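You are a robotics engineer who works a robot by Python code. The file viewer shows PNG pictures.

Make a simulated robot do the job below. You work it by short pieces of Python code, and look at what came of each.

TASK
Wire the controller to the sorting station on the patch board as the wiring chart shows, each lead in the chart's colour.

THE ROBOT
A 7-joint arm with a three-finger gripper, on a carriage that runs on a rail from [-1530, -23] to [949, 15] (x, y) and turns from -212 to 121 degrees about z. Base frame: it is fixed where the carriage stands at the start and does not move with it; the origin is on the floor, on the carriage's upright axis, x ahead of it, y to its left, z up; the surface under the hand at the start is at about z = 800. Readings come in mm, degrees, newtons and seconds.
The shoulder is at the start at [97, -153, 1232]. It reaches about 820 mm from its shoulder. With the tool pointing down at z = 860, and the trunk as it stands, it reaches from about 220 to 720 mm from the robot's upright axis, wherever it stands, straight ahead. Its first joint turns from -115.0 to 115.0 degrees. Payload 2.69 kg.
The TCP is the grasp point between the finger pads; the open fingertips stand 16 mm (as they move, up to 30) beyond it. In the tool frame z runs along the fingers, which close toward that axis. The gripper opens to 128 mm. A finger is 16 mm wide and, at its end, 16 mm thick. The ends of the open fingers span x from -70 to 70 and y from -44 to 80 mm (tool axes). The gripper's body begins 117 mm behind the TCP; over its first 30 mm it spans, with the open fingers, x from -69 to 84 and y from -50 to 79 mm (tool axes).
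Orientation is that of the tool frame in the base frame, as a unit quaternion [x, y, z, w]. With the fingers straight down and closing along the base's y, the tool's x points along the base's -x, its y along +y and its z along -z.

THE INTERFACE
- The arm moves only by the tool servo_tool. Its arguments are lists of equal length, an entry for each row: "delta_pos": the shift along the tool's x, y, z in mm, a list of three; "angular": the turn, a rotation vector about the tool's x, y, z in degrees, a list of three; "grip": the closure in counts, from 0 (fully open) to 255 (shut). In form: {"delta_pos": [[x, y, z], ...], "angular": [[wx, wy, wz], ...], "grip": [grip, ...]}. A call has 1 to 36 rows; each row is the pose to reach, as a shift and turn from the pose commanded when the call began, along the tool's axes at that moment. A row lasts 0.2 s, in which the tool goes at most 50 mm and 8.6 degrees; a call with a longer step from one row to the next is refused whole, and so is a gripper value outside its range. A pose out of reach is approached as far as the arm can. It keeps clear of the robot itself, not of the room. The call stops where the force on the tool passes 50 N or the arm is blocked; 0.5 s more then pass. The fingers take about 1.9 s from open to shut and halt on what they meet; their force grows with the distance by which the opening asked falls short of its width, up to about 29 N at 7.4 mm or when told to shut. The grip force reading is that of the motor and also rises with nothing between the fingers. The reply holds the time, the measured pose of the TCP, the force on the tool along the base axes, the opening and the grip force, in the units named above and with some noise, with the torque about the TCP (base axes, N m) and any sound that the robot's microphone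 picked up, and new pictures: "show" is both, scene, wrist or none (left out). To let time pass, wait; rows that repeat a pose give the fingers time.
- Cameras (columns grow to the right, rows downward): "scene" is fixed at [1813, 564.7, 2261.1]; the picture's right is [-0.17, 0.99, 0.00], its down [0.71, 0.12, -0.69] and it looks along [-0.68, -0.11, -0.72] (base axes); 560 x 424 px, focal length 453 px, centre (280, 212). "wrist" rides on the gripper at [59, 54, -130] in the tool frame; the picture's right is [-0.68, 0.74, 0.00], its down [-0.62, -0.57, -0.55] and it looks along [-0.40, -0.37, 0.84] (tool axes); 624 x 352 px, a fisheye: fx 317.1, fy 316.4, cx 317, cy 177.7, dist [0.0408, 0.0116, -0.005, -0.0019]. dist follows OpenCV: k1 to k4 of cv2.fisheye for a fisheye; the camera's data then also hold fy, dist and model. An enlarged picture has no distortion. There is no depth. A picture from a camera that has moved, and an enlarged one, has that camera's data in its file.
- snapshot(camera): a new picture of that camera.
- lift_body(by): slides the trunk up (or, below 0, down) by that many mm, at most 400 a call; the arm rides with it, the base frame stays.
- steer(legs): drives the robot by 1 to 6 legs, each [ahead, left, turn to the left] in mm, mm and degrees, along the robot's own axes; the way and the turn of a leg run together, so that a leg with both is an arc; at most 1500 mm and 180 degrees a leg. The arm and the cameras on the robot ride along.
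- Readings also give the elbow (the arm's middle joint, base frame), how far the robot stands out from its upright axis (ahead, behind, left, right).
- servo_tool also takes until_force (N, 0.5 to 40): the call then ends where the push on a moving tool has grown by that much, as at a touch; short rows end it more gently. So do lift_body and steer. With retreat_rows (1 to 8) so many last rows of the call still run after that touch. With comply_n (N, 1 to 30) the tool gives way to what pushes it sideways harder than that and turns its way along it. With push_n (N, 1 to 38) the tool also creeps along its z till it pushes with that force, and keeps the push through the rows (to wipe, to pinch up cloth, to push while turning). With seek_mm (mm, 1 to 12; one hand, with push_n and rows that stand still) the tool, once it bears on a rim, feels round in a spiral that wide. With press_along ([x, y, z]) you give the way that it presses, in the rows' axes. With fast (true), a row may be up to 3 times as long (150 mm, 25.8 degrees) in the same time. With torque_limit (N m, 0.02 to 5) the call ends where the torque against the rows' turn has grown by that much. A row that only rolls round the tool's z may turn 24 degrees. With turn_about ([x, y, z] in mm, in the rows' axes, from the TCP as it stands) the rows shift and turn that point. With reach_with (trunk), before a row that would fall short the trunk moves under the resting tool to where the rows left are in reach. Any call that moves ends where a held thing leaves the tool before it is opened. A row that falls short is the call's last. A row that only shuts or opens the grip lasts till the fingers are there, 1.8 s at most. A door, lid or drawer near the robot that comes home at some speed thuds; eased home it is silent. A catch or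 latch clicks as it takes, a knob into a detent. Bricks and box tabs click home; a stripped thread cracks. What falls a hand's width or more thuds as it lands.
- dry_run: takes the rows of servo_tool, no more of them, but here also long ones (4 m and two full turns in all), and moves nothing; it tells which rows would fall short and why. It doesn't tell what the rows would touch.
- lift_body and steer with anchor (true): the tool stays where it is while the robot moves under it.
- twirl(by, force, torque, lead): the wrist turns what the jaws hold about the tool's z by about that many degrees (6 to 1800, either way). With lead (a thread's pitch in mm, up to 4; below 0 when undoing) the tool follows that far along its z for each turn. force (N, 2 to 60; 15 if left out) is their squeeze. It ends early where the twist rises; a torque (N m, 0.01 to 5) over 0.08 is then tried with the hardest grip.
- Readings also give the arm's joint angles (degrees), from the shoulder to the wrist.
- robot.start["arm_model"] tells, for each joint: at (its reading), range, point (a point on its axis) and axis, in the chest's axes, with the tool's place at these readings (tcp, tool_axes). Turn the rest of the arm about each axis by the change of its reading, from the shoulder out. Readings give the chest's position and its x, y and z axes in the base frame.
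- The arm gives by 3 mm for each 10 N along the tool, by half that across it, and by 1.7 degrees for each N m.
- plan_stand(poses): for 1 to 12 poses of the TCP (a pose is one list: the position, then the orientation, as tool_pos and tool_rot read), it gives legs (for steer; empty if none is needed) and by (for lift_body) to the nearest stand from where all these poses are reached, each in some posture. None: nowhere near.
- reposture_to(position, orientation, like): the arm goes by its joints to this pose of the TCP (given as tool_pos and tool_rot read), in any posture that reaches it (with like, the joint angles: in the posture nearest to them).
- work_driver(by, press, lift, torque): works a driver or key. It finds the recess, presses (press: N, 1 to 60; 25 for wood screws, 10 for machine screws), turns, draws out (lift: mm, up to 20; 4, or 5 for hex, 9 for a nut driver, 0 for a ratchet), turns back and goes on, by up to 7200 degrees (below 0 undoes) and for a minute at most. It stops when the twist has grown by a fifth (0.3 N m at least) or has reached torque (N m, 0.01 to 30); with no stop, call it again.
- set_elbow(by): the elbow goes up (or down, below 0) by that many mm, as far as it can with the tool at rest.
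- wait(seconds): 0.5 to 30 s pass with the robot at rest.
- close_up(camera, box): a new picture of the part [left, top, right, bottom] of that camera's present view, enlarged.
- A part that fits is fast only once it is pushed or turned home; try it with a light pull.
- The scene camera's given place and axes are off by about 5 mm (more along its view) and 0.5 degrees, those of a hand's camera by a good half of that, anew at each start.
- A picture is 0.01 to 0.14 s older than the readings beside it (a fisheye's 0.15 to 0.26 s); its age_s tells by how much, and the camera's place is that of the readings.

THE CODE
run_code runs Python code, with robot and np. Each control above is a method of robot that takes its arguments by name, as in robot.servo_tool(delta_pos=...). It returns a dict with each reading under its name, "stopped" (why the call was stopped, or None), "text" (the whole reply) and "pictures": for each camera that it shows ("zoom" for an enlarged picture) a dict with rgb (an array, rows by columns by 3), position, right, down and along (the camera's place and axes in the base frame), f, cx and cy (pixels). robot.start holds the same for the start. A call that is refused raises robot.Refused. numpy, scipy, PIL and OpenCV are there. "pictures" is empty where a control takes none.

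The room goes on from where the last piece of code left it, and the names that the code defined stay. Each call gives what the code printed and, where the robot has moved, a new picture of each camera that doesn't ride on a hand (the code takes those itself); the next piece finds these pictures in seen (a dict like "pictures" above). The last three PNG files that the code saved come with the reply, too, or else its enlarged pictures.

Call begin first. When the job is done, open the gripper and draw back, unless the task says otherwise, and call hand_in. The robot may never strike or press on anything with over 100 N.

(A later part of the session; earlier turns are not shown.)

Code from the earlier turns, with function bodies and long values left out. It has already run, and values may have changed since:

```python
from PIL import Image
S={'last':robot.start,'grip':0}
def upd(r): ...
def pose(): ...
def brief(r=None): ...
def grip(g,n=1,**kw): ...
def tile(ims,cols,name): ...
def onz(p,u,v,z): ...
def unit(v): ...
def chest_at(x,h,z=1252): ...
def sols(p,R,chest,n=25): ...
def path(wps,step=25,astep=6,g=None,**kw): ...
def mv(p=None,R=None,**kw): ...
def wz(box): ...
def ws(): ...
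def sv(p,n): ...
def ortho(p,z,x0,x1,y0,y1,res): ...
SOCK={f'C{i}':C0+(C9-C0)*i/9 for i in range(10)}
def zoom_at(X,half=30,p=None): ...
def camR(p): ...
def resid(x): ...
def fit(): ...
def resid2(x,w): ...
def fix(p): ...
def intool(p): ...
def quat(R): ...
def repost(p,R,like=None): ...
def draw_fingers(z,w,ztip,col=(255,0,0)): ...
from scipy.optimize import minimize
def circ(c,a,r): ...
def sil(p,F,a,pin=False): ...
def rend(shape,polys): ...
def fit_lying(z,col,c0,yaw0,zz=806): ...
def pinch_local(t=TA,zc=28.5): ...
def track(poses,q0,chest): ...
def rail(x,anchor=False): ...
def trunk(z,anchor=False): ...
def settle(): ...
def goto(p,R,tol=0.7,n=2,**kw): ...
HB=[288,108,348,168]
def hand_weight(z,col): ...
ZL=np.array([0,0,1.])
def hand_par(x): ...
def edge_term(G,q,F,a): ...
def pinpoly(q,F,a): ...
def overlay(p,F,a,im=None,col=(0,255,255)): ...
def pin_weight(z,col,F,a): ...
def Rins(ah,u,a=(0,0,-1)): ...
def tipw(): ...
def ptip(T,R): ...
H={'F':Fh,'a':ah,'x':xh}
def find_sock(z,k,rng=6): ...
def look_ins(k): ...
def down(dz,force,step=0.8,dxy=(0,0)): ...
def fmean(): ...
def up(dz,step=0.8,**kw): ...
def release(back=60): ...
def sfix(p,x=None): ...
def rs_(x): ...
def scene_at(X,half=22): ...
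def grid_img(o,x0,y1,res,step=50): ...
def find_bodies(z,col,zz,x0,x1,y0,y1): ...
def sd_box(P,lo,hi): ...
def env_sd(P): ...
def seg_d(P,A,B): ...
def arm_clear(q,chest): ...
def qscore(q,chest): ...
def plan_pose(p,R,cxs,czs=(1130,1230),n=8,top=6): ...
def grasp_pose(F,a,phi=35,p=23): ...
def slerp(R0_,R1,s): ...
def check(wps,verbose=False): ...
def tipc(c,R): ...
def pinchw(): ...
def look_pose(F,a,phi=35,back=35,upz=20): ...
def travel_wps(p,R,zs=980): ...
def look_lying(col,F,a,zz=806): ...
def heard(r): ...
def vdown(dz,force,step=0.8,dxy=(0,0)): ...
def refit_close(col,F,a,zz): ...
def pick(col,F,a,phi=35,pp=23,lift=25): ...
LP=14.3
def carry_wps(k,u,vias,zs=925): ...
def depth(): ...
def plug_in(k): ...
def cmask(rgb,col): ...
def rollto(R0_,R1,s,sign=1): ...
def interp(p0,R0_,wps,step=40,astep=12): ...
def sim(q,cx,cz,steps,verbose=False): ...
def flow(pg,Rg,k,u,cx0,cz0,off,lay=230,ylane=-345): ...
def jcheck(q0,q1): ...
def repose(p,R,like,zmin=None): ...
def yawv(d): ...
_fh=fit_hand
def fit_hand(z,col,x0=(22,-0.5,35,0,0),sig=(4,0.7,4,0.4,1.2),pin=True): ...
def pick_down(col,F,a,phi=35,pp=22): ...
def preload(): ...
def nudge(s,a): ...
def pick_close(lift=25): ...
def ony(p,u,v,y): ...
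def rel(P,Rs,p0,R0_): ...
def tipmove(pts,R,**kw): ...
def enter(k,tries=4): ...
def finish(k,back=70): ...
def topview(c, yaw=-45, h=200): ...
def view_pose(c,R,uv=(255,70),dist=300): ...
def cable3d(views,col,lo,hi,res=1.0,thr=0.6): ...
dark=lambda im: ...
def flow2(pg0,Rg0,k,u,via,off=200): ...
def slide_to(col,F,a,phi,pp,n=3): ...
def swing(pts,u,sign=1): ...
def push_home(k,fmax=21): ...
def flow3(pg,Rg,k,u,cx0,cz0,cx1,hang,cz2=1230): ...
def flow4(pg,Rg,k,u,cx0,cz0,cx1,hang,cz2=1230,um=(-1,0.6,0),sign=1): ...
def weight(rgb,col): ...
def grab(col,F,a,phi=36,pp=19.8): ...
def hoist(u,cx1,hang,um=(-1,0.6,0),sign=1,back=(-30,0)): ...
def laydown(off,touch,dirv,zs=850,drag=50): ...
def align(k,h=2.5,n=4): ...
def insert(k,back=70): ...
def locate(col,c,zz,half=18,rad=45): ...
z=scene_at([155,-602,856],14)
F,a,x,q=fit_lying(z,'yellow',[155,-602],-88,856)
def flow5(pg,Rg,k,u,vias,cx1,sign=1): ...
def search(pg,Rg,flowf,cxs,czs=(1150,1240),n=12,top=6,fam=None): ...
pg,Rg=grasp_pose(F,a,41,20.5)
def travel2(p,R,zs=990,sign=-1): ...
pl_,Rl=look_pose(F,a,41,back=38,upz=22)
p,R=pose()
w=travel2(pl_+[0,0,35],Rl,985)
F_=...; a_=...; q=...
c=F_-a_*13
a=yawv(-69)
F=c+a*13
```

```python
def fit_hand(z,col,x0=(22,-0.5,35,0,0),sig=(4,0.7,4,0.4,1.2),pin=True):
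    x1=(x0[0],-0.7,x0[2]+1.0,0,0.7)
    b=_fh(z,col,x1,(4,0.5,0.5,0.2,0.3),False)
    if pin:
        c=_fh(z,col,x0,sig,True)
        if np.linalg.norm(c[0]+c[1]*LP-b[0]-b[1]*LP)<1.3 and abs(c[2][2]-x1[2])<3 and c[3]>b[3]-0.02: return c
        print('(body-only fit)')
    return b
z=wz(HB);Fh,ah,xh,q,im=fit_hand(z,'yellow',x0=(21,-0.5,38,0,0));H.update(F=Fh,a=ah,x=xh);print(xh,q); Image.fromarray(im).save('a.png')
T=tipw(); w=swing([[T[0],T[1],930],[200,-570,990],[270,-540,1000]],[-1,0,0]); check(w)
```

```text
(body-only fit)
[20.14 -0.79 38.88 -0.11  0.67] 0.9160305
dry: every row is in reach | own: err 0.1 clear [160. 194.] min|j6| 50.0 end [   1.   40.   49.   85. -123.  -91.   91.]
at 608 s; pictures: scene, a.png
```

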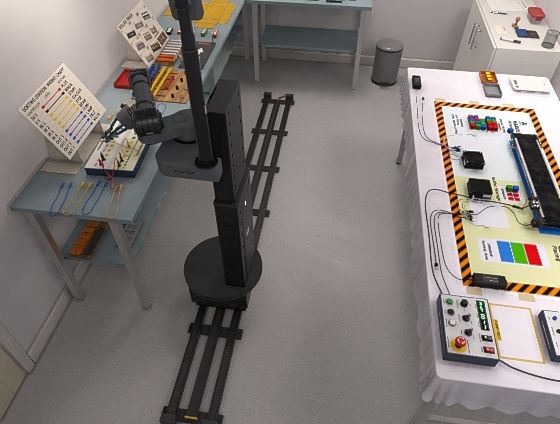

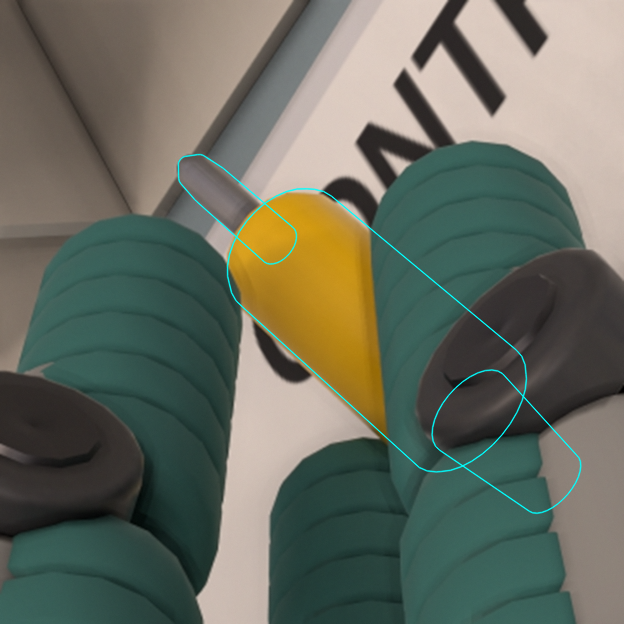

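```python
path(w,step=15,astep=5); settle()
im1=scene_at([220,-510,910],36)['rgb']
K=SOCK['C2']
tipmove([K+[10,0,80],K+[-8,0,40],K+[0,0,9]],H['R'],step=10); settle(); brief()
tile([im1,scene_at([220,-510,910],36)['rgb'],ws()['rgb']],2,'a.png')
```

```text
dry: every row is in reach | own: err 0.0 clear [165. 225.] min|j6| 83.0 end [   9.   32.   74.   66. -125.  -83.   84.]
t 621.0 pos [209.3, -562.7, 911.7] rot [0.247, 0.911, 0.079, 0.322] F [-0.1, -0.1, -0.3] w 15.8 gf 28.6 J [8.3, 32.1, 73.3, 67.3, -125.4, -82.3, 84.2] stop None
at 621 s; pictures: scene, a.png
```

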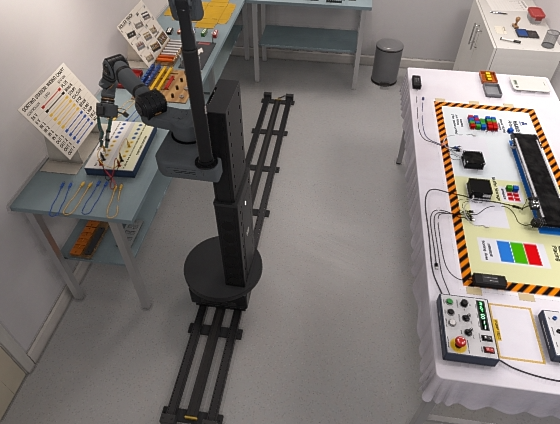

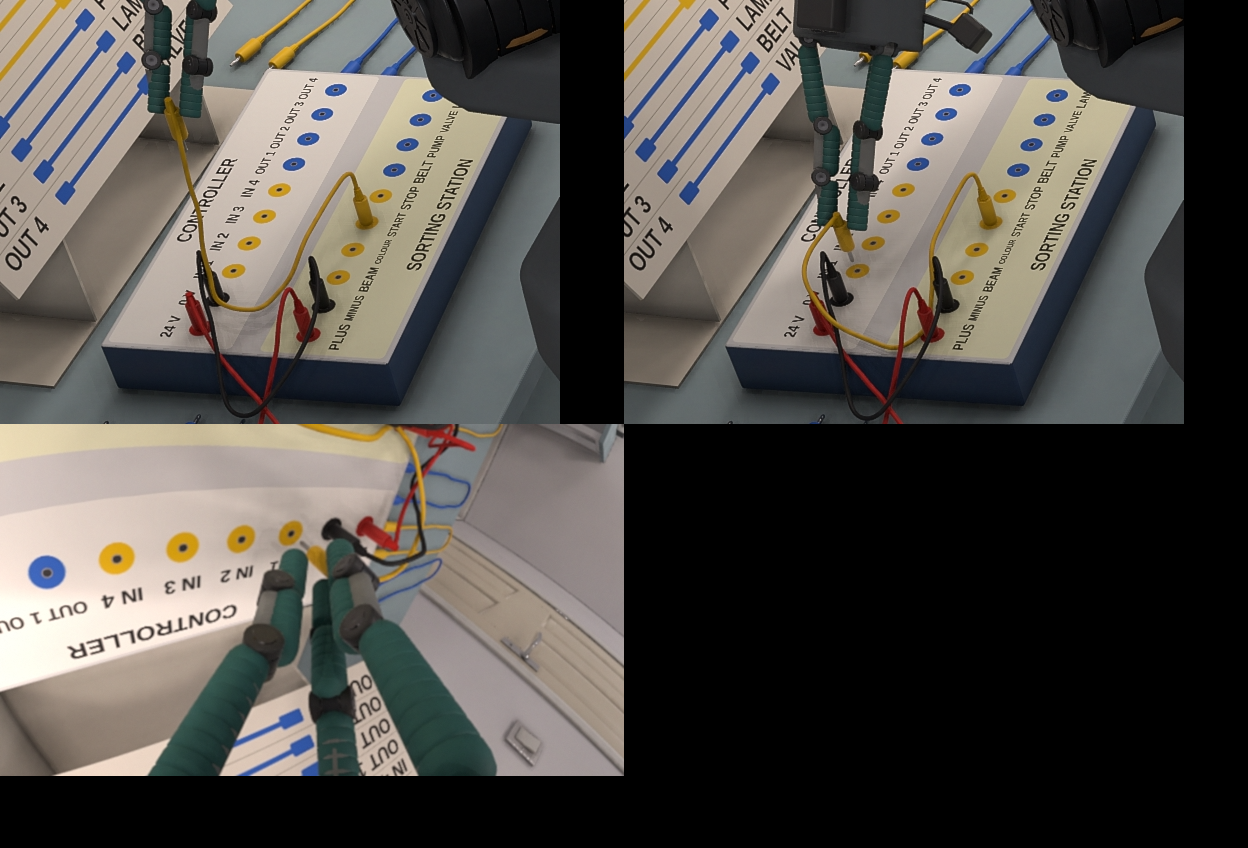

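```python
insert('C2')
```

```text
C2 tip-sock [ 1.1  -0.54 10.7 ] q 0.52 sock dev [ 0.5 -0.2  0. ] cam-read [-0.2  1.3  0.2] axis [-0.  0. -1.]
C2 tip-sock [-1.15 -0.07  3.65] q 0.35 sock dev [1.9 0.1 0. ] cam-read [0.3 0.8 0.1] axis [-0.  0. -1.]
C2 tip-sock [ 0.08 -0.03  2.5 ] q 0.35 sock dev [ 2.  -0.9  0. ] cam-read [ 0.9 -0.3  0.5] axis [-0.  0. -1.]
enter depth -6.7 F [-1.4, 0.2, 3.7] free []
 push depth -7.4 F [-1.9  1.5  7.1] []
 push depth -10.9 F [-1.4  1.6  9.1] []
 push depth -13.2 F [-1.   2.3 12.8] ['heard: snap']
 seat depth -13.3 F [-0.6  0.7 17.6] []
 eased -13.2 [-0.6  1.8 -1.1]
C2 tip-sock [  0.39   0.56 -12.85] q 0.25 sock dev [ 2.8 -0.9  0. ] cam-read [ 1.3 -0.4  0.4] axis [ 0.01  0.   -1.  ]
open F [-1.4, 0.8, 1.1] 20.3
t 640.1 pos [165.2, -562.6, 952.3] rot [0.247, 0.909, 0.081, 0.325] F [0.6, 0.1, 0.1] w 25.2 gf 0.1 J [16.3, 25.8, 69.8, 60.9, -122.8, -94.5, 93.0] stop None
at 640 s; pictures: scene, a.png
```

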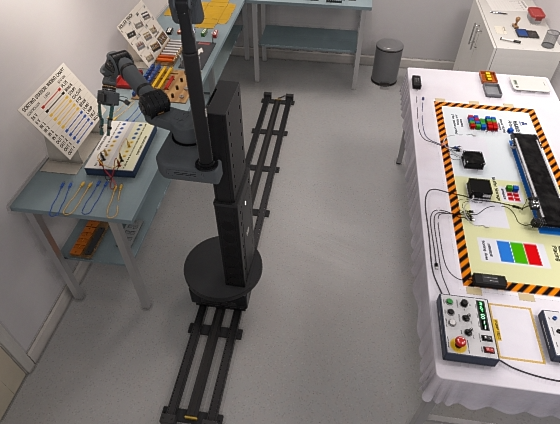

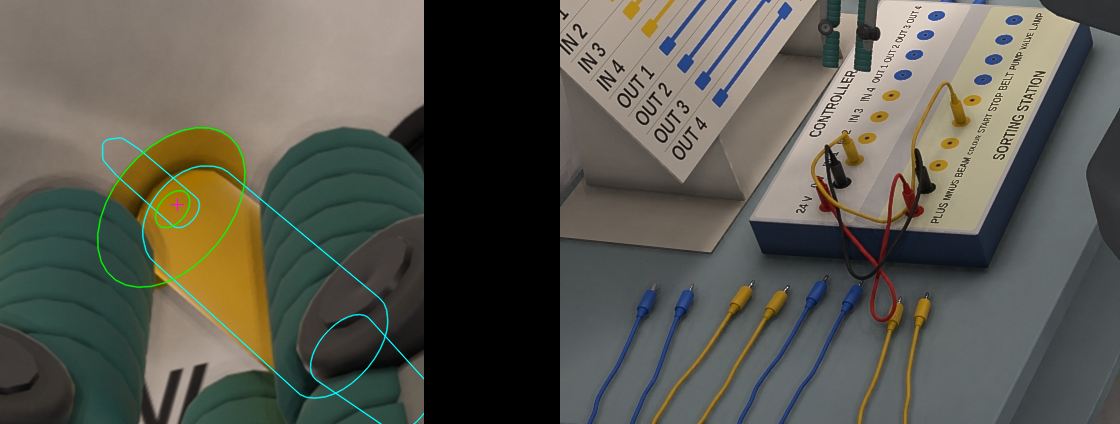

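```python
z,f=locate('yellow',[-125,-705],806,half=14,rad=50)
im=z['rgb']
for t in f: im=overlay(z,t[0],t[1],im)
Image.fromarray(im).save('a.png')
F,a=max(f,key=lambda t:t[0][1])[:2]
pg,Rg=grasp_pose(F,a,36,19.8)
res=search(pg,Rg,lambda cx,cz:flow4(pg,Rg,'S3',[0,1,0],cx,cz,420,[-60,-520,1230]),[-350,-250,-150],czs=(1100,1180),top=8,fam=-1)
```

```text
yellow centre,yaw [-125.45 -684.69  348.34] q 0.73 0.62
25 -250 1180 [-19.  43.  88.  55. -98. -81. -87.] [-25. 101.  58. 119. -65. -45.  44.]
25 -350 1180 [-24.  37.  83.  67. -91. -70. -96.] [-15.  92.  58. 126. -58. -47.  35.]
25 -250 1100 [-13.  35.  71.  74. -97. -79. -89.] [-18.  95.  58. 124. -60. -46.  38.]
20 -350 1100 [-49.  67.  79.  51. -97. -84. -72.] [-41. 115.  61. 108. -75. -43.  59.]
13 -350 1180 [  -8.   15.   81.   75.  -84.  -65. -103.] [ -3.  79.  58. 135. -48. -51.  25.]
10 -150 1100 [ 64. -53.  86.  35. -97. -84. -61.] [101. -84.  57. 132.   2. -56.  41.]
8 -250 1100 [ 11.   3.  67.  82. -92. -71. -95.] [  0.  76.  58. 137. -45. -52.  23.]
2 -350 1100 [ 10.  -9.  66.  87. -82. -62. -99.] [  4.  71.  58. 139. -42. -54.  21.]
at 640 s; pictures: a.png
```

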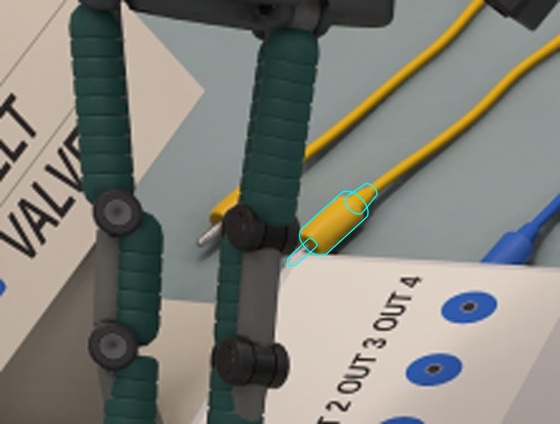

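```python
p,R=pose(); mv(p+[150,10,130],R); rail(-260); trunk(1150); brief()
pl_,Rl=look_pose(F,a,36,back=40)
w=travel2(pl_+[0,0,60],Rl,980)
if check(w+[(pl_,Rl)]):
    path(w,g=210); r=mv(pl_,Rl,step=10); brief()
    F_,a_,q,im=look_lying('yellow',F,a); tile([im,ws()['rgb']],2,'a.png')
```

```text
t 647.7 pos [-314.0, -560.7, 1003.5] rot [0.251, 0.908, 0.079, 0.325] F [0.1, 0.1, 0.5] w 25.2 gf 0.0 J [-3.5, 37.2, 39.4, 92.6, -120.6, -88.8, 95.6] stop None
dry: every row is in reach | own: err 0.0 clear [ 61. 200.] min|j6| 79.0 end [ -20.   45.   78.   64. -100.  -83.  -87.]
t 657.6 pos [-190.8, -668.1, 850.3] rot [0.831, -0.32, 0.449, -0.073] F [0.2, 0.3, -0.9] w 22.1 gf 0.1 J [-19.8, 44.8, 77.0, 66.3, -99.3, -82.2, -87.8] stop None
lying [-122.71 -685.21  -11.96] q 0.88 moved [ 2.7 -0.6  0. ]
at 658 s; pictures: scene, a.png
```

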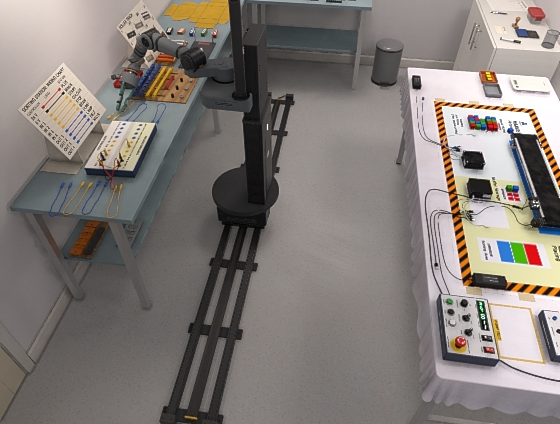

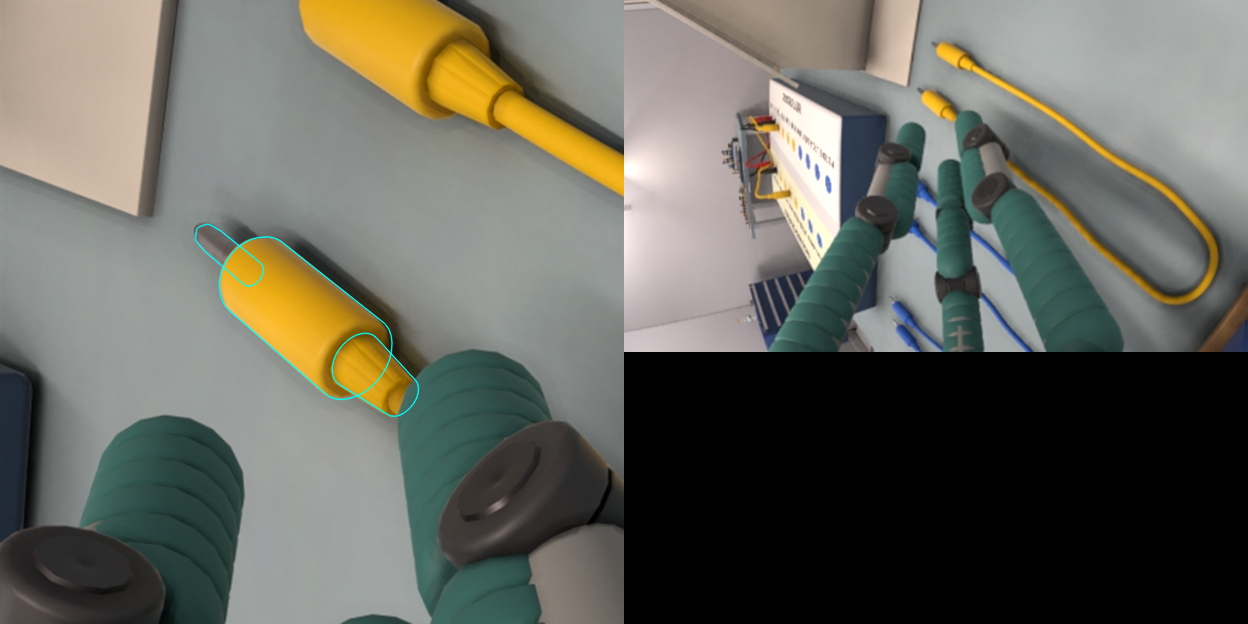

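```python
F,a=F_,a_
if grab('yellow',F,a,35,20):
    imh=np.array(Image.open('a.png'))[60:500,724:1164]
    if hoist([0,1,0],400,[-60,-520,1215],back=(-45,15)):
        zs_=scene_at([0,-530,1000],55)
        tile([imh,zs_['rgb']],2,'a.png')
```

```text
close refit q 0.94 d [-1.5 -0.4 -5.3]
close refit q 0.94 d [ 0.3  1.  -5.5]
touch1 1.3 True
touch2 0.8 True w 18.1
preload [0.4, 0.3, 5.1] z 0.6 q 0.93 along 0.8 lat -1.0 dz -0.0
closed w 15.5 28.6 [-0.2, 1.9, 4.3]
lifted w 16.0
hand [22.95 -1.11 35.76 -0.12  1.1 ] 0.91
dry: every row is in reach | own: err 0.1 clear [262. 174.] min|j6| 54.0 end [  25.   45.   33.   86. -121.  -63.  134.]
t 704.3 pos [-57.9, -494.9, 1271.1] rot [0.827, 0.473, -0.164, 0.257] F [-0.3, 0.6, -0.8] w 16.1 gf 29.3 J [25.5, 44.0, 32.5, 87.2, -121.2, -62.3, 133.3] stop None
[ -58.99 -518.94 1215.34]
at 704 s; pictures: scene, a.png
```

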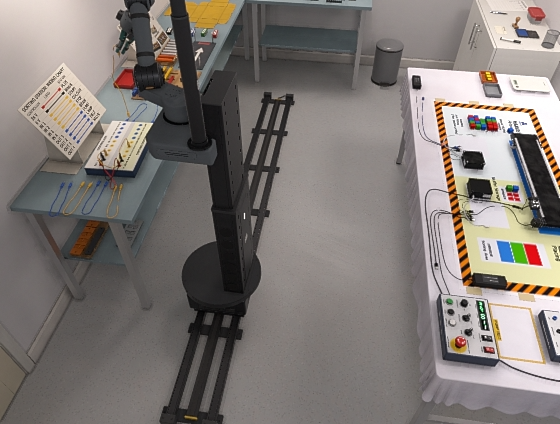

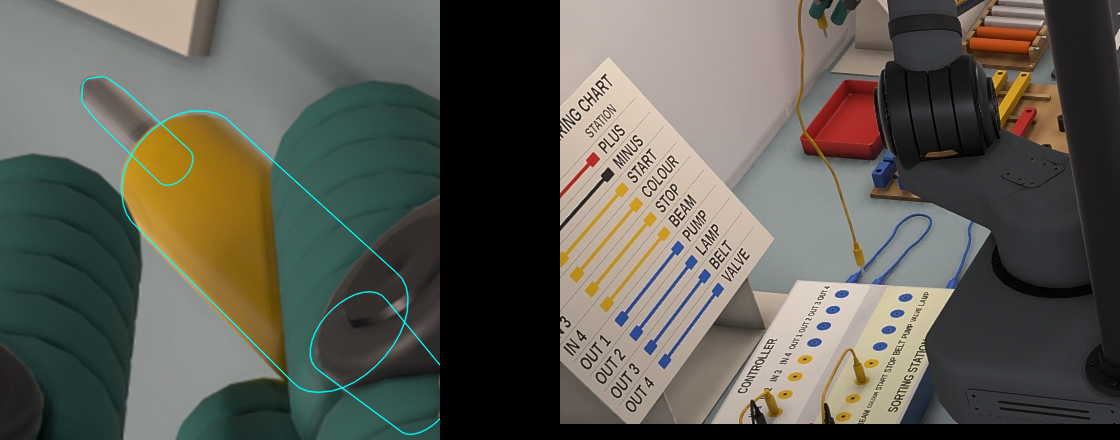

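```python
T=tipw(); off=onz(zs_,302,271,T[2]-320)-T; print(off)
def laydown(off,touch,dirv,zs=850,prof=((-2,0),(-7,45),(-22,85),(-48,120),(-80,145))):
    R=H['R'];dirv=unit(dirv);b=np.r_[touch[:2],zs]-off
    tipmove([b+[0,0,22]],R,step=10); upd(robot.wait(seconds=2.5))
    return tipmove([b+dirv*d+[0,0,h] for h,d in prof],R,step=7)
laydown(off,[-28,-530],yawv(0)); settle(); print(tipw())
zs_=scene_at([60,-530,900],36); sv(zs_,'a.png')
```

```text
[  36.86  -17.37 -320.  ]
dry: every row is in reach | own: err 0.0 clear [516. 217.] min|j6| 60.0 end [  25.   45.   35.   88. -120.  -60.  128.]
dry: every row is in reach | own: err 0.0 clear [422. 182.] min|j6| 39.0 end [ -1.  70.  37. 118. -95. -39.  83.]
[  79.58 -511.91 1088.28]
at 717 s; pictures: scene, a.png
```

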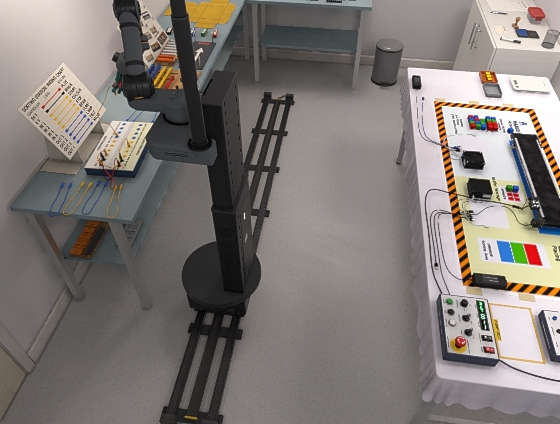

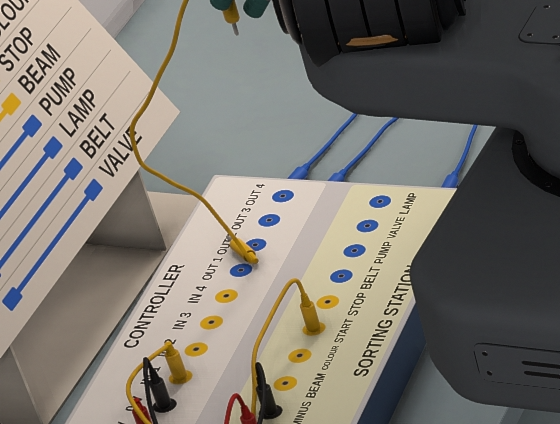

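```python
z=scene_at([70,-570,856],12); sv(z,'a.png'); print(onz(zs_,256,260,856),onz(zs_,232,238,856))
```

```text
[  75.55 -559.33  856.  ] [  48.46 -593.28  856.  ]
at 719 s; pictures: a.png
```

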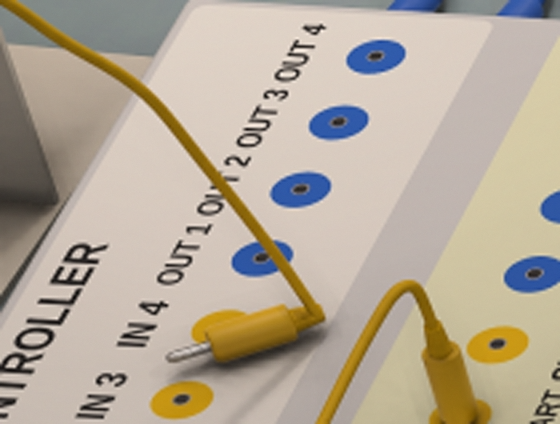

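```python
R=H['R']
tipmove([[40,-512,1200],[-135,-515,1200]],R,step=12); upd(robot.wait(seconds=4))
tipmove([[-135,-515,1140]],R,step=8); upd(robot.wait(seconds=2))
im0=scene_at([-40,-530,900],30)['rgb']
tipmove([[-85,-515,1138],[-50,-515,1105],[-10,-512,1055],[30,-508,1010]],R,step=7); 
im1=scene_at([20,-530,900],30)['rgb']; brief()
tile([im0,im1],2,'a.png')
```

```text
dry: every row is in reach | own: err 0.1 clear [459. 183.] min|j6| 42.0 end [  37.   33.   44.   68. -122.  -70.  141.]
dry: every row is in reach | own: err 0.0 clear [477. 231.] min|j6| 61.0 end [  35.   35.   50.   73. -120.  -61.  130.]
dry: every row is in reach | own: err 0.0 clear [344. 200.] min|j6| 40.0 end [  1.  72.  55. 104. -92. -40.  77.]
t 741.6 pos [31.3, -482.2, 1067.1] rot [0.826, 0.473, -0.161, 0.261] F [-0.1, 0.6, 0.1] w 16.0 gf 28.5 J [-0.2, 72.8, 55.1, 102.7, -93.0, -40.2, 77.6] stop None
at 742 s; pictures: scene, a.png
```

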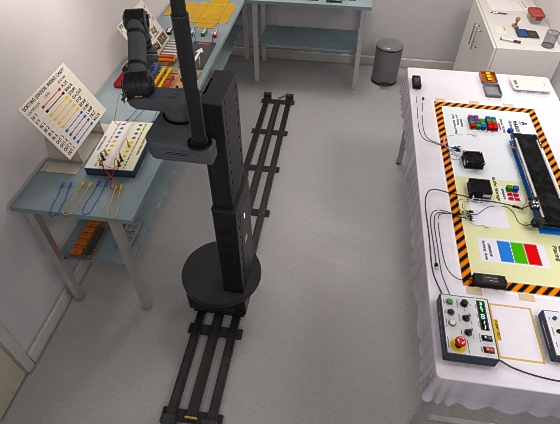

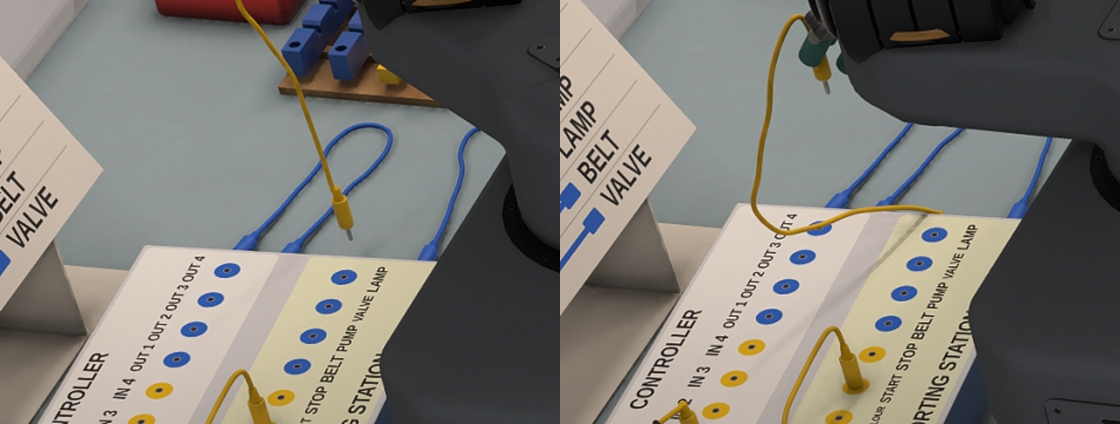

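```python
tipmove([[100,-500,1030],[160,-490,1020]],R,step=7); 
im0=scene_at([40,-530,900],30)['rgb']; brief()
Image.fromarray(im0).save('a.png')
```

```text
dry: every row is in reach | own: err 0.0 clear [355. 149.] min|j6| 38.0 end [-27.  97.  49. 120. -74. -38.  58.]
t 746.6 pos [160.0, -466.1, 1077.4] rot [0.826, 0.473, -0.162, 0.26] F [-0.3, 0.1, -1.1] w 16.0 gf 29.5 J [-28.2, 97.7, 49.7, 118.6, -74.8, -38.2, 58.3] stop None
at 747 s; pictures: scene, a.png
```

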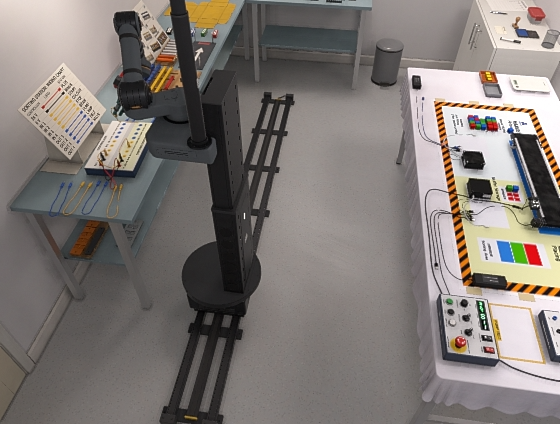

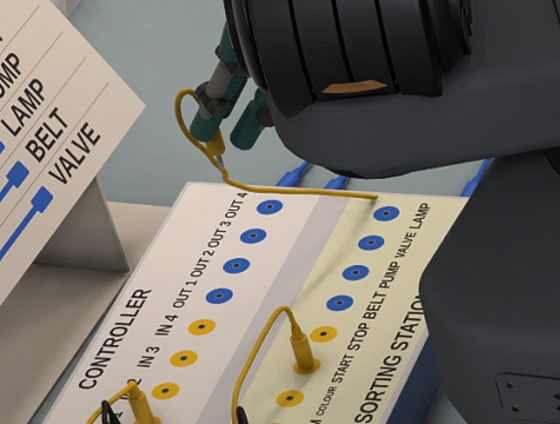

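```python
trunk(1290,anchor=True); print(tipw())
r=upd(robot.steer(legs=[[0,55,0]],until_force=3)); print(r['stopped'],tipw(),r['wrist_force']); settle()
im0=scene_at([40,-530,900],30)['rgb']; Image.fromarray(im0).save('a.png')
```

```text
[ 159.14 -490.6  1022.01]
None [ 212.07 -490.64 1019.84] [-1.7, 0.2, 0.0]
at 751 s; pictures: scene, a.png
```

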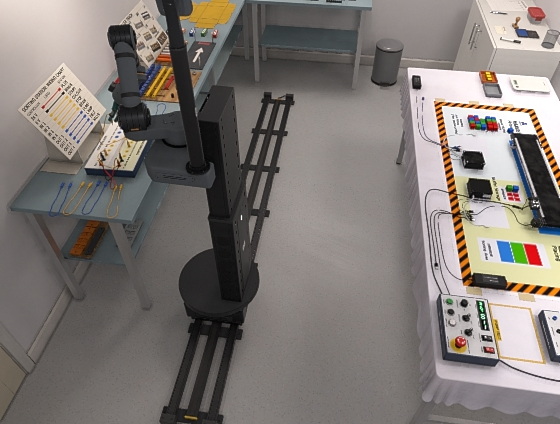

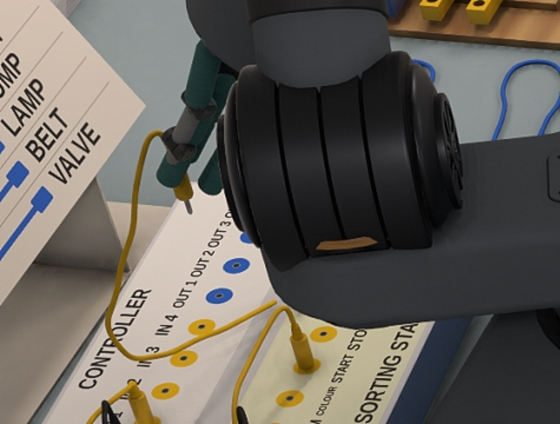

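```python
v0=ws(); K=SOCK['S3']
trunk(1240)
tipmove([K+[0,35,85],K+[0,28,30]],H['R'],step=8); settle(); brief()
v=ws(); tile([v0['rgb'],v['rgb'],scene_at([120,-530,880],30)['rgb']],2,'a.png')
```

```text
dry: every row is in reach | own: err 0.0 clear [229. 127.] min|j6| 40.0 end [-23. 102.  53. 118. -79. -40.  54.]
t 758.1 pos [190.7, -421.7, 932.0] rot [0.826, 0.472, -0.164, 0.259] F [-0.2, 0.0, 0.7] w 16.0 gf 29.3 J [-23.5, 102.1, 52.6, 118.4, -79.0, -40.1, 53.7] stop None
at 758 s; pictures: scene, a.png
```

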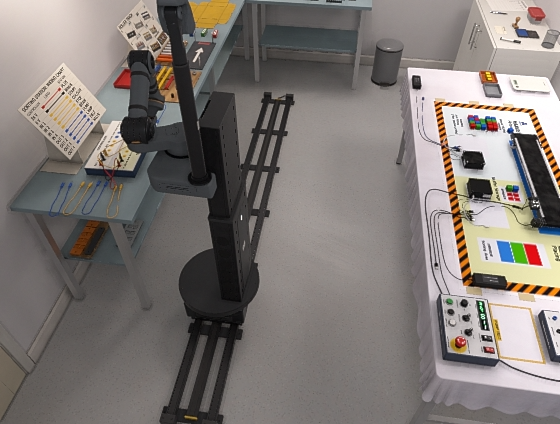

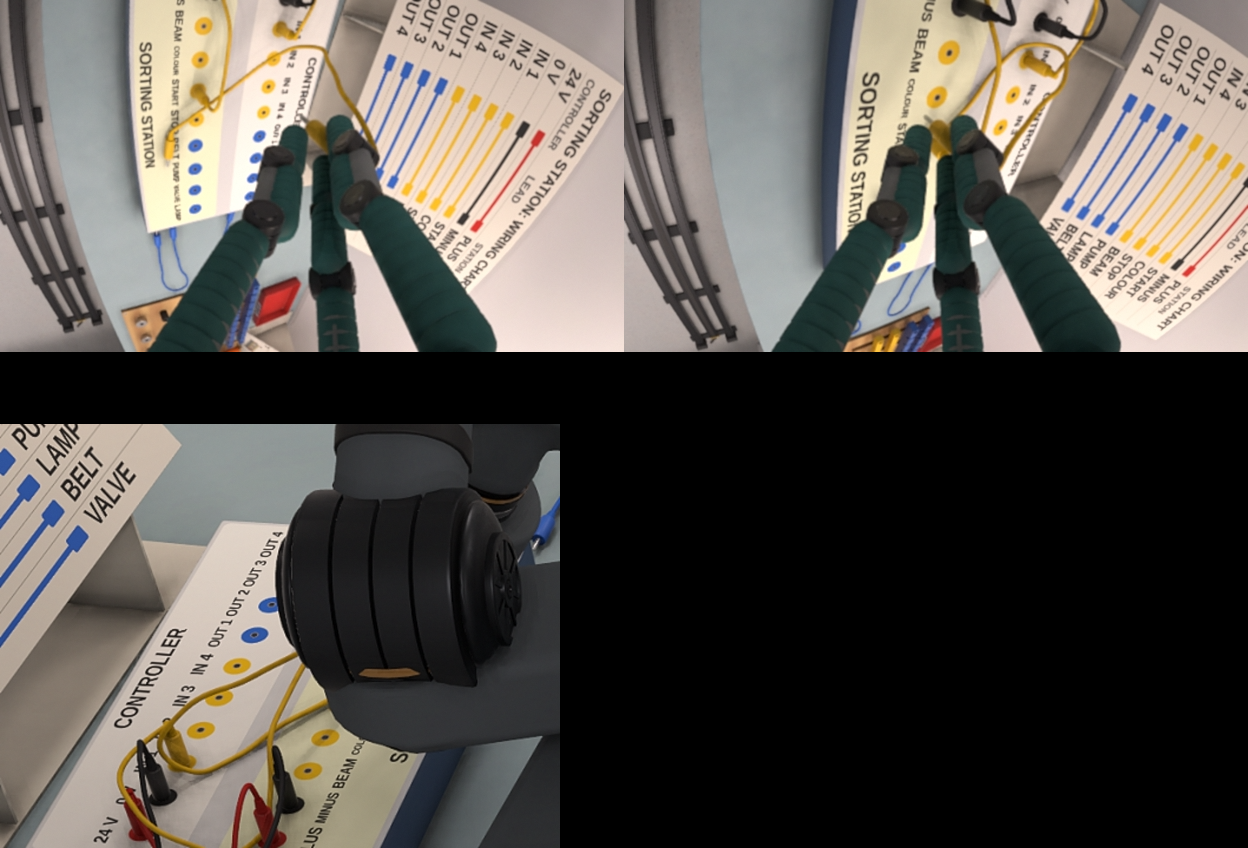

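```python
tipmove([K+[0,12,12],K+[0,0,8]],H['R'],step=5)
if insert('S3'):
    v=ws(); im=np.array(Image.open('a.png')); tile([im[:,:424],v['rgb']],2,'a.png')
```

```text
dry: every row is in reach | own: err 0.0 clear [199. 135.] min|j6| 39.0 end [-25.  99.  57. 114. -75. -39.  54.]
S3 tip-sock [0.21 1.95 9.08] q 0.46 sock dev [ 0.2 -1.5  0. ] cam-read [ 0.7 -0.2  0.5] axis [-0.  0. -1.]
S3 tip-sock [0.29 0.9  2.9 ] q 0.42 sock dev [-0.6 -1.1  0. ] cam-read [ 0.1 -0.4 -0. ] axis [-0.  0. -1.]
S3 tip-sock [0.31 1.32 2.98] q 0.4 sock dev [-0.6 -1.5  0. ] cam-read [-0.  -0.4 -0. ] axis [-0.  0. -1.]
S3 tip-sock [-0.26  0.23  1.81] q 0.36 sock dev [-1.2 -2.   0. ] cam-read [-0.9 -1.6  0.2] axis [-0.  0. -1.]
enter depth -5.5 F [2.2, 1.2, 3.2] free []
 push depth -7.9 F [2.4 1.2 4.7] []
 push depth -10.0 F [ 2.3 -0.3 11. ] []
 push depth -11.5 F [2.1 0.  8.6] ['heard: snap']
 seat depth -13.5 F [ 1.6  1.3 11.8] []
 seat depth -13.4 F [ 1.9  0.7 17. ] []
 eased -13.5 [1.  0.  3.9]
S3 tip-sock [ -0.28  -1.61 -14.24] q 0.26 sock dev [ 0.3 -1.1  0. ] cam-read [-0.5 -0.4 -0.8] axis [ 0.   -0.01 -1.  ]
open F [0.0, -0.3, 0.4] 20.1
t 782.1 pos [192.5, -411.5, 957.4] rot [0.826, 0.472, -0.163, 0.263] F [-0.2, 0.4, 0.3] w 25.2 gf 0.2 J [-19.1, 100.3, 47.3, 123.7, -81.7, -41.2, 54.5] stop None
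at 782 s; pictures: scene, a.png
```

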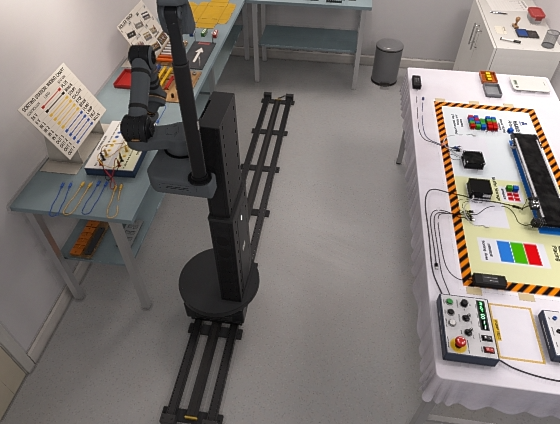

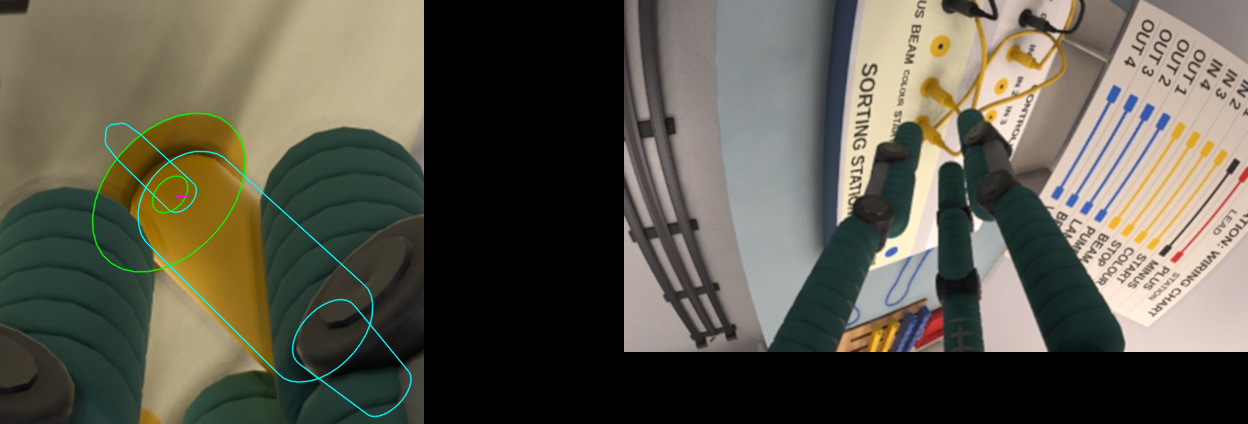

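```python
p,R=pose(); mv(p+[0,0,70],R); rail(300)
vp=view_pose([110,-470,856],R,uv=(250,60),dist=250)
if check([vp]): path([vp])
settle(); v=fix(ws())
z=fix(zoom_at([120,-470,856],70,ws()))
o=grid_img(ortho(z,856,20,240,-580,-380,0.36),20,-380,0.36,20)
tile([o,z['rgb']],2,'a.png')
```

```text
dry: every row is in reach | own: err 0.0 clear [256. 134.] min|j6| 39.0 end [-31. 100.  43. 127. -71. -39.  55.]
at 786 s; pictures: scene, a.png
```

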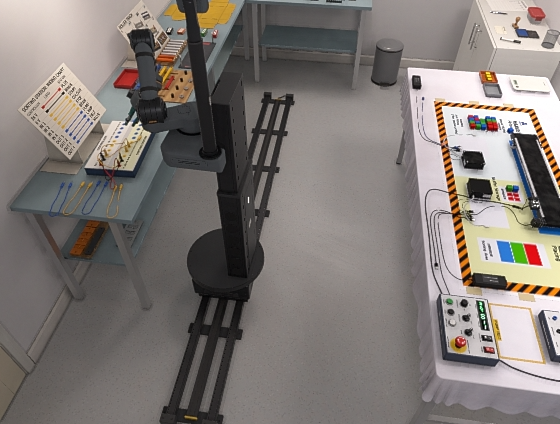

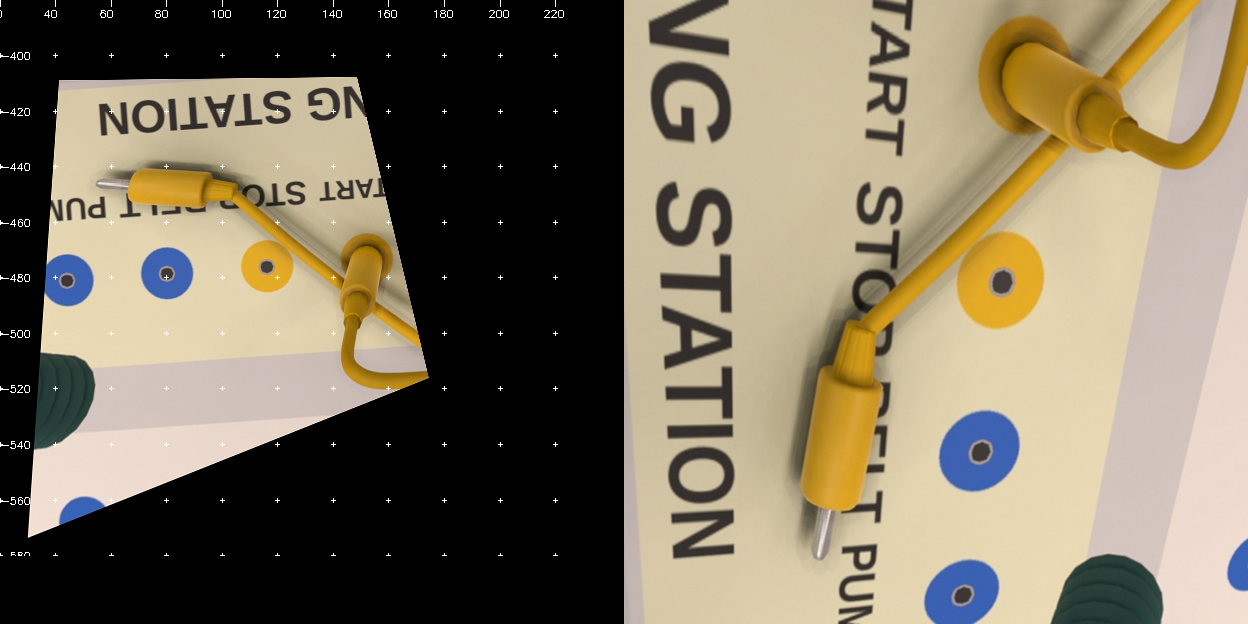

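```python
F,a,x,q=fit_lying(z,'yellow',[80,-447],177,856); print(x,q)
pg,Rg=grasp_pose(F,a,52,19)
F1=np.array([5,-500,856.]);a1=yawv(195)
pg1,Rg1=grasp_pose(F1,a1,38,20)
res=search(pg,Rg,lambda cx,cz:[('p',[(pg1,Rg1)])]+flow5(pg1,Rg1,'C3',[-1,0,0],[120,-560,980],330),[0,150,300,420],czs=(1150,1240),top=10)
print(S['last']['joint angles'])
```

```text
[  81.63 -447.52  176.83] 0.9139567131381767
36 0 1150 [ 22. -73.  56.  92. -45.  79. -11.] [  62.  -38.   60.   71.   13.   80. -126.]
35 150 1150 [ 25. -60.  46. 122. -56.  54.   2.] [  51.  -24.   58.   78.   14.   78. -130.]
34 300 1240 [ 56. -72.  64. 111. -77.  46.  12.] [  49.  -20.   71.   74.   19.   69. -133.]
33 0 1240 [-49.  24.  65. 110. -67.  48.  10.] [  27.    9.   70.   76.   15.   71. -139.]
32 150 1150 [-51.  52.  45. 125. -88.  46.   3.] [  19.   21.   57.   79.    7.   83. -139.]
31 300 1240 [ 48. -63.  64. 116. -83.  44.  19.] [  45.  -15.   70.   75.   19.   69. -134.]
29 0 1150 [-66.  46.  50. 109. -63.  58. -11.] [  10.   32.   59.   75.    3.   87. -141.]
28 0 1240 [-80.  64.  69.  92. -66.  55.  -9.] [   7.   35.   73.   67.    7.   80. -142.]
27 150 1240 [-63.  68.  65. 110. -95.  44.  10.] [  28.    8.   70.   76.   15.   71. -139.]
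27 150 1240 [-61.  66.  64. 111. -96.  44.  11.] [  29.    7.   70.   76.   15.   71. -139.]
[-30.3, 99.3, 42.8, 128.0, -70.4, -38.9, 54.0]
at 786 s; pictures: none, as the robot has not moved
```

```python
p,R=pose(); mv(p+[0,-20,130],R); trunk(1190); rail(200); brief()
pl_,Rl=look_pose(F,a,52,back=15,upz=30)
ok=repose(pl_+[0,0,170],Rl,[30,-60,25,115,-60,65,-10],zmin=950)
if ok and check([(pl_,Rl)]):
    mv(pl_+[0,0,40],Rl,g=210); r=mv(pl_,Rl,step=8,until_force=4); brief()
    F_,a_,q,im=look_lying('yellow',F,a,856); tile([im,scene_at([120,-470,900],22)['rgb']],2,'a.png')
```

```text
t 790.8 pos [-2.9, -478.6, 1056.0] rot [0.826, 0.471, -0.164, 0.262] F [1.3, 0.2, 0.6] w 25.2 gf 0.0 J [-15.2, 80.2, 14.1, 133.4, -101.7, -40.1, 96.6] stop None
repose [ 26. -58.  19. 120. -56.  82. -29.] 0.0 clear(env,zmin,arm,self) [ 133. 1011.  287.   85.]
t 795.2 pos [116.3, -450.3, 1082.0] rot [0.27, 0.906, -0.074, -0.316] F [0.7, -0.5, 0.4] w 25.2 gf 0.1 J [24.2, -55.6, 17.8, 120.9, -56.4, 81.0, -29.4] stop None
dry: every row is in reach | own: err 0.0 clear [182.  83.] min|j6| 52.0 end [ 30. -62.  49. 121. -59.  52.   4.]
t 799.1 pos [117.4, -448.4, 909.2] rot [0.271, 0.906, -0.077, -0.316] F [-0.1, 0.1, 0.9] w 22.2 gf 0.1 J [29.6, -62.4, 48.9, 121.4, -59.7, 51.4, 5.2] stop None
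lying [  83.03 -446.71  180.11] q 0.28 moved [1.4 0.1 0. ]
at 800 s; pictures: scene, a.png
```

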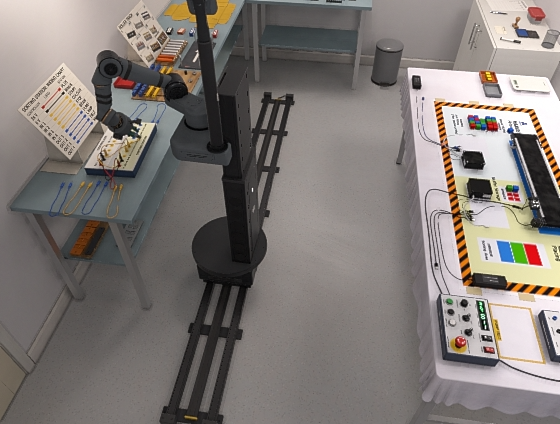

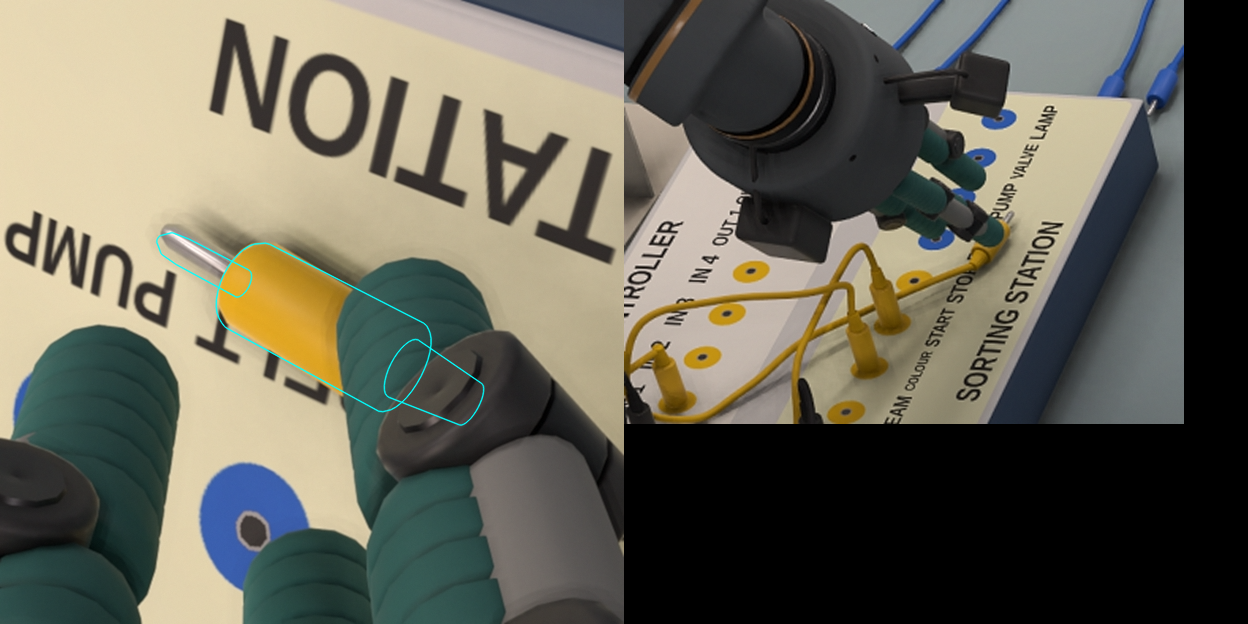

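```python
def regrip(col,F1,a1,phi0,phi1,pp0,pp1=20):
    pg0,Rg0=grasp_pose(F1,a1,phi0,pp0)
    p,R=pose(); w=[(np.r_[pg0[:2],max(p[2],pg0[2]+20)],Rg0),(pg0+[0,0,6],Rg0)]
    if not check(w+[grasp_pose(F1,a1,phi1,pp1)]): return None
    path(w,step=8,astep=4); r=vdown(10,4,0.8); print('set',(pose()[0]-pg0).round(1),bool(r['stopped']))
    grip(214,2); up(1.2)
    p,R=pose(); d=p-pg0; d[2]=0
    w=[]
    for s in (0.25,0.5,0.75,1):
        pgs,Rs_=grasp_pose(F1,a1,phi0+(phi1-phi0)*s,pp0+(pp1-pp0)*s); w.append((pgs+d+[0,0,2.5],Rs_))
    r=path(w,step=3,astep=2)
    return slide_to(col,F1+d,a1,phi1,pp1)
if grab('yellow',F,a,52,18):
    a1=yawv(168);F1=np.array([-24,-497,856.])
    F=regrip('yellow',F1,a1,52,38,19)
    Image.fromarray(H['im0']).save('a.png')
```

```text
close refit q 0.95 d [ 2.8  0.5 -8.1]
close refit q 0.94 d [ 0.6 -0.3 -4.2]
touch1 1.4 True
touch2 0.4 True w 17.8
preload [-2.2, -1.1, 6.3] z 0.2 q 0.94 along 0.5 lat -0.3 dz -0.2
closed w 15.8 28.7 [0.3, -0.8, 1.5]
lifted w 15.8
(body-only fit)
hand [19.17  0.17 53.16 -0.33  0.47] 0.9
dry: every row is in reach | own: err 0.0 clear [113. 111.] min|j6| 52.0 end [ 27. -44.  67.  99. -73.  70.  -4.]
set [ 1.2 -0.7  0.1] True
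q 0.81 along -1.7 lat -0.7 dz -3.9 yaw 168.6
q 0.75 along 0.5 lat 1.8 dz -1.9 yaw 169.3
at 823 s; pictures: scene, a.png
```

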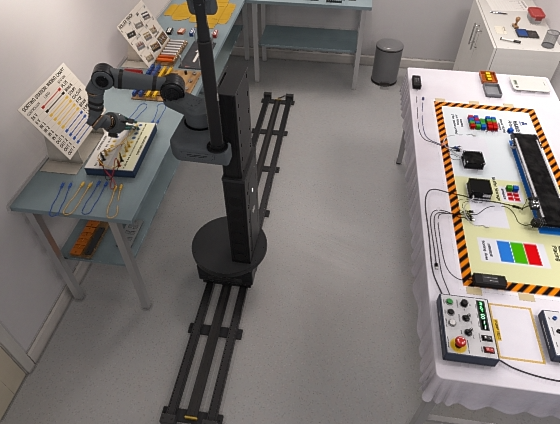

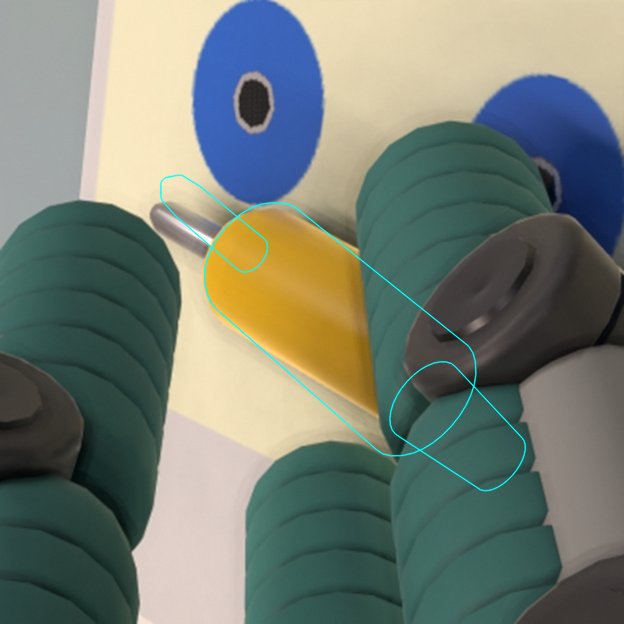

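```python
def refit_close(col,F,a,zz,wy=100):
    settle(); z0=wz([278,95,368,185]); z=fix(z0); W=hand_weight(z0,col)
    yaw=np.degrees(np.arctan2(a[1],a[0]));c=F-a*13
    def par(x):
        a_=np.array([np.cos(np.radians(x[2])),np.sin(np.radians(x[2])),0]); return np.array([x[0],x[1],zz])+a_*13,a_
    x0=np.r_[c[:2],yaw]
    def cost(x): return -(rend(W.shape,sil(z,*par(x)))*W).sum()+wy*(x[2]-yaw)**2
    best=None
    for dy in ((0,) if wy>50 else (0,-12,12)):
        xs=x0+[0,0,dy]
        s=minimize(cost,xs,method='Nelder-Mead',options=dict(initial_simplex=np.vstack([xs,xs+np.diag([2,2,4])]),xatol=0.05,fatol=1))
        if best is None or s.fun<best.fun: best=s
    F2,a2=par(best.x); m=rend(W.shape,sil(z,F2,a2)); q=(m*W).sum()/max((m*np.abs(W)).sum(),1)
    return F2,a2,q,z,overlay(z,F2,a2)
def yawof(a): return np.degrees(np.arctan2(a[1],a[0]))
def match(col,F,a,phi,pp,n=4):
    for i in range(n):
        F,a2,q,z,im=refit_close(col,F,a,F[2],0.3)
        pg2,Rg=grasp_pose(F,a2,phi,pp); d=pg2-z['tcp']; zt=z['Rt'][:,2]; dy=(yawof(a2)-yawof(zt)+180)%360-180; a=a2
        print('q',round(q,2),'along',round(d@a,1),'lat',round(d@np.cross(ZL,a),1),'dz',round(d[2],1),'yaw',round(yawof(a),1),'mismatch',round(dy,1))
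        if q<0.6 or (abs(d@a)<1.5 and abs(dy)<4) or i==n-1: break
        p,R=pose(); mv(p+d*[1,1,0]+[0,0,d[2]+1.8],Rg,step=3,astep=3)
    H.update(col=col,pp=pp+1,phi=phi,im0=im)
    return F,a,dy,d@a
F,a,dy,al=match('yellow',F,a1,38,20)
Image.fromarray(H['im0']).save('a.png')
```

```text
q 0.92 along 0.0 lat -4.3 dz -1.9 yaw 179.0 mismatch 10.7
q 0.92 along -1.5 lat -2.3 dz -1.0 yaw -179.5 mismatch 1.7
q 0.92 along -0.5 lat -0.5 dz -1.4 yaw -179.8 mismatch -0.5
at 827 s; pictures: scene, a.png
```

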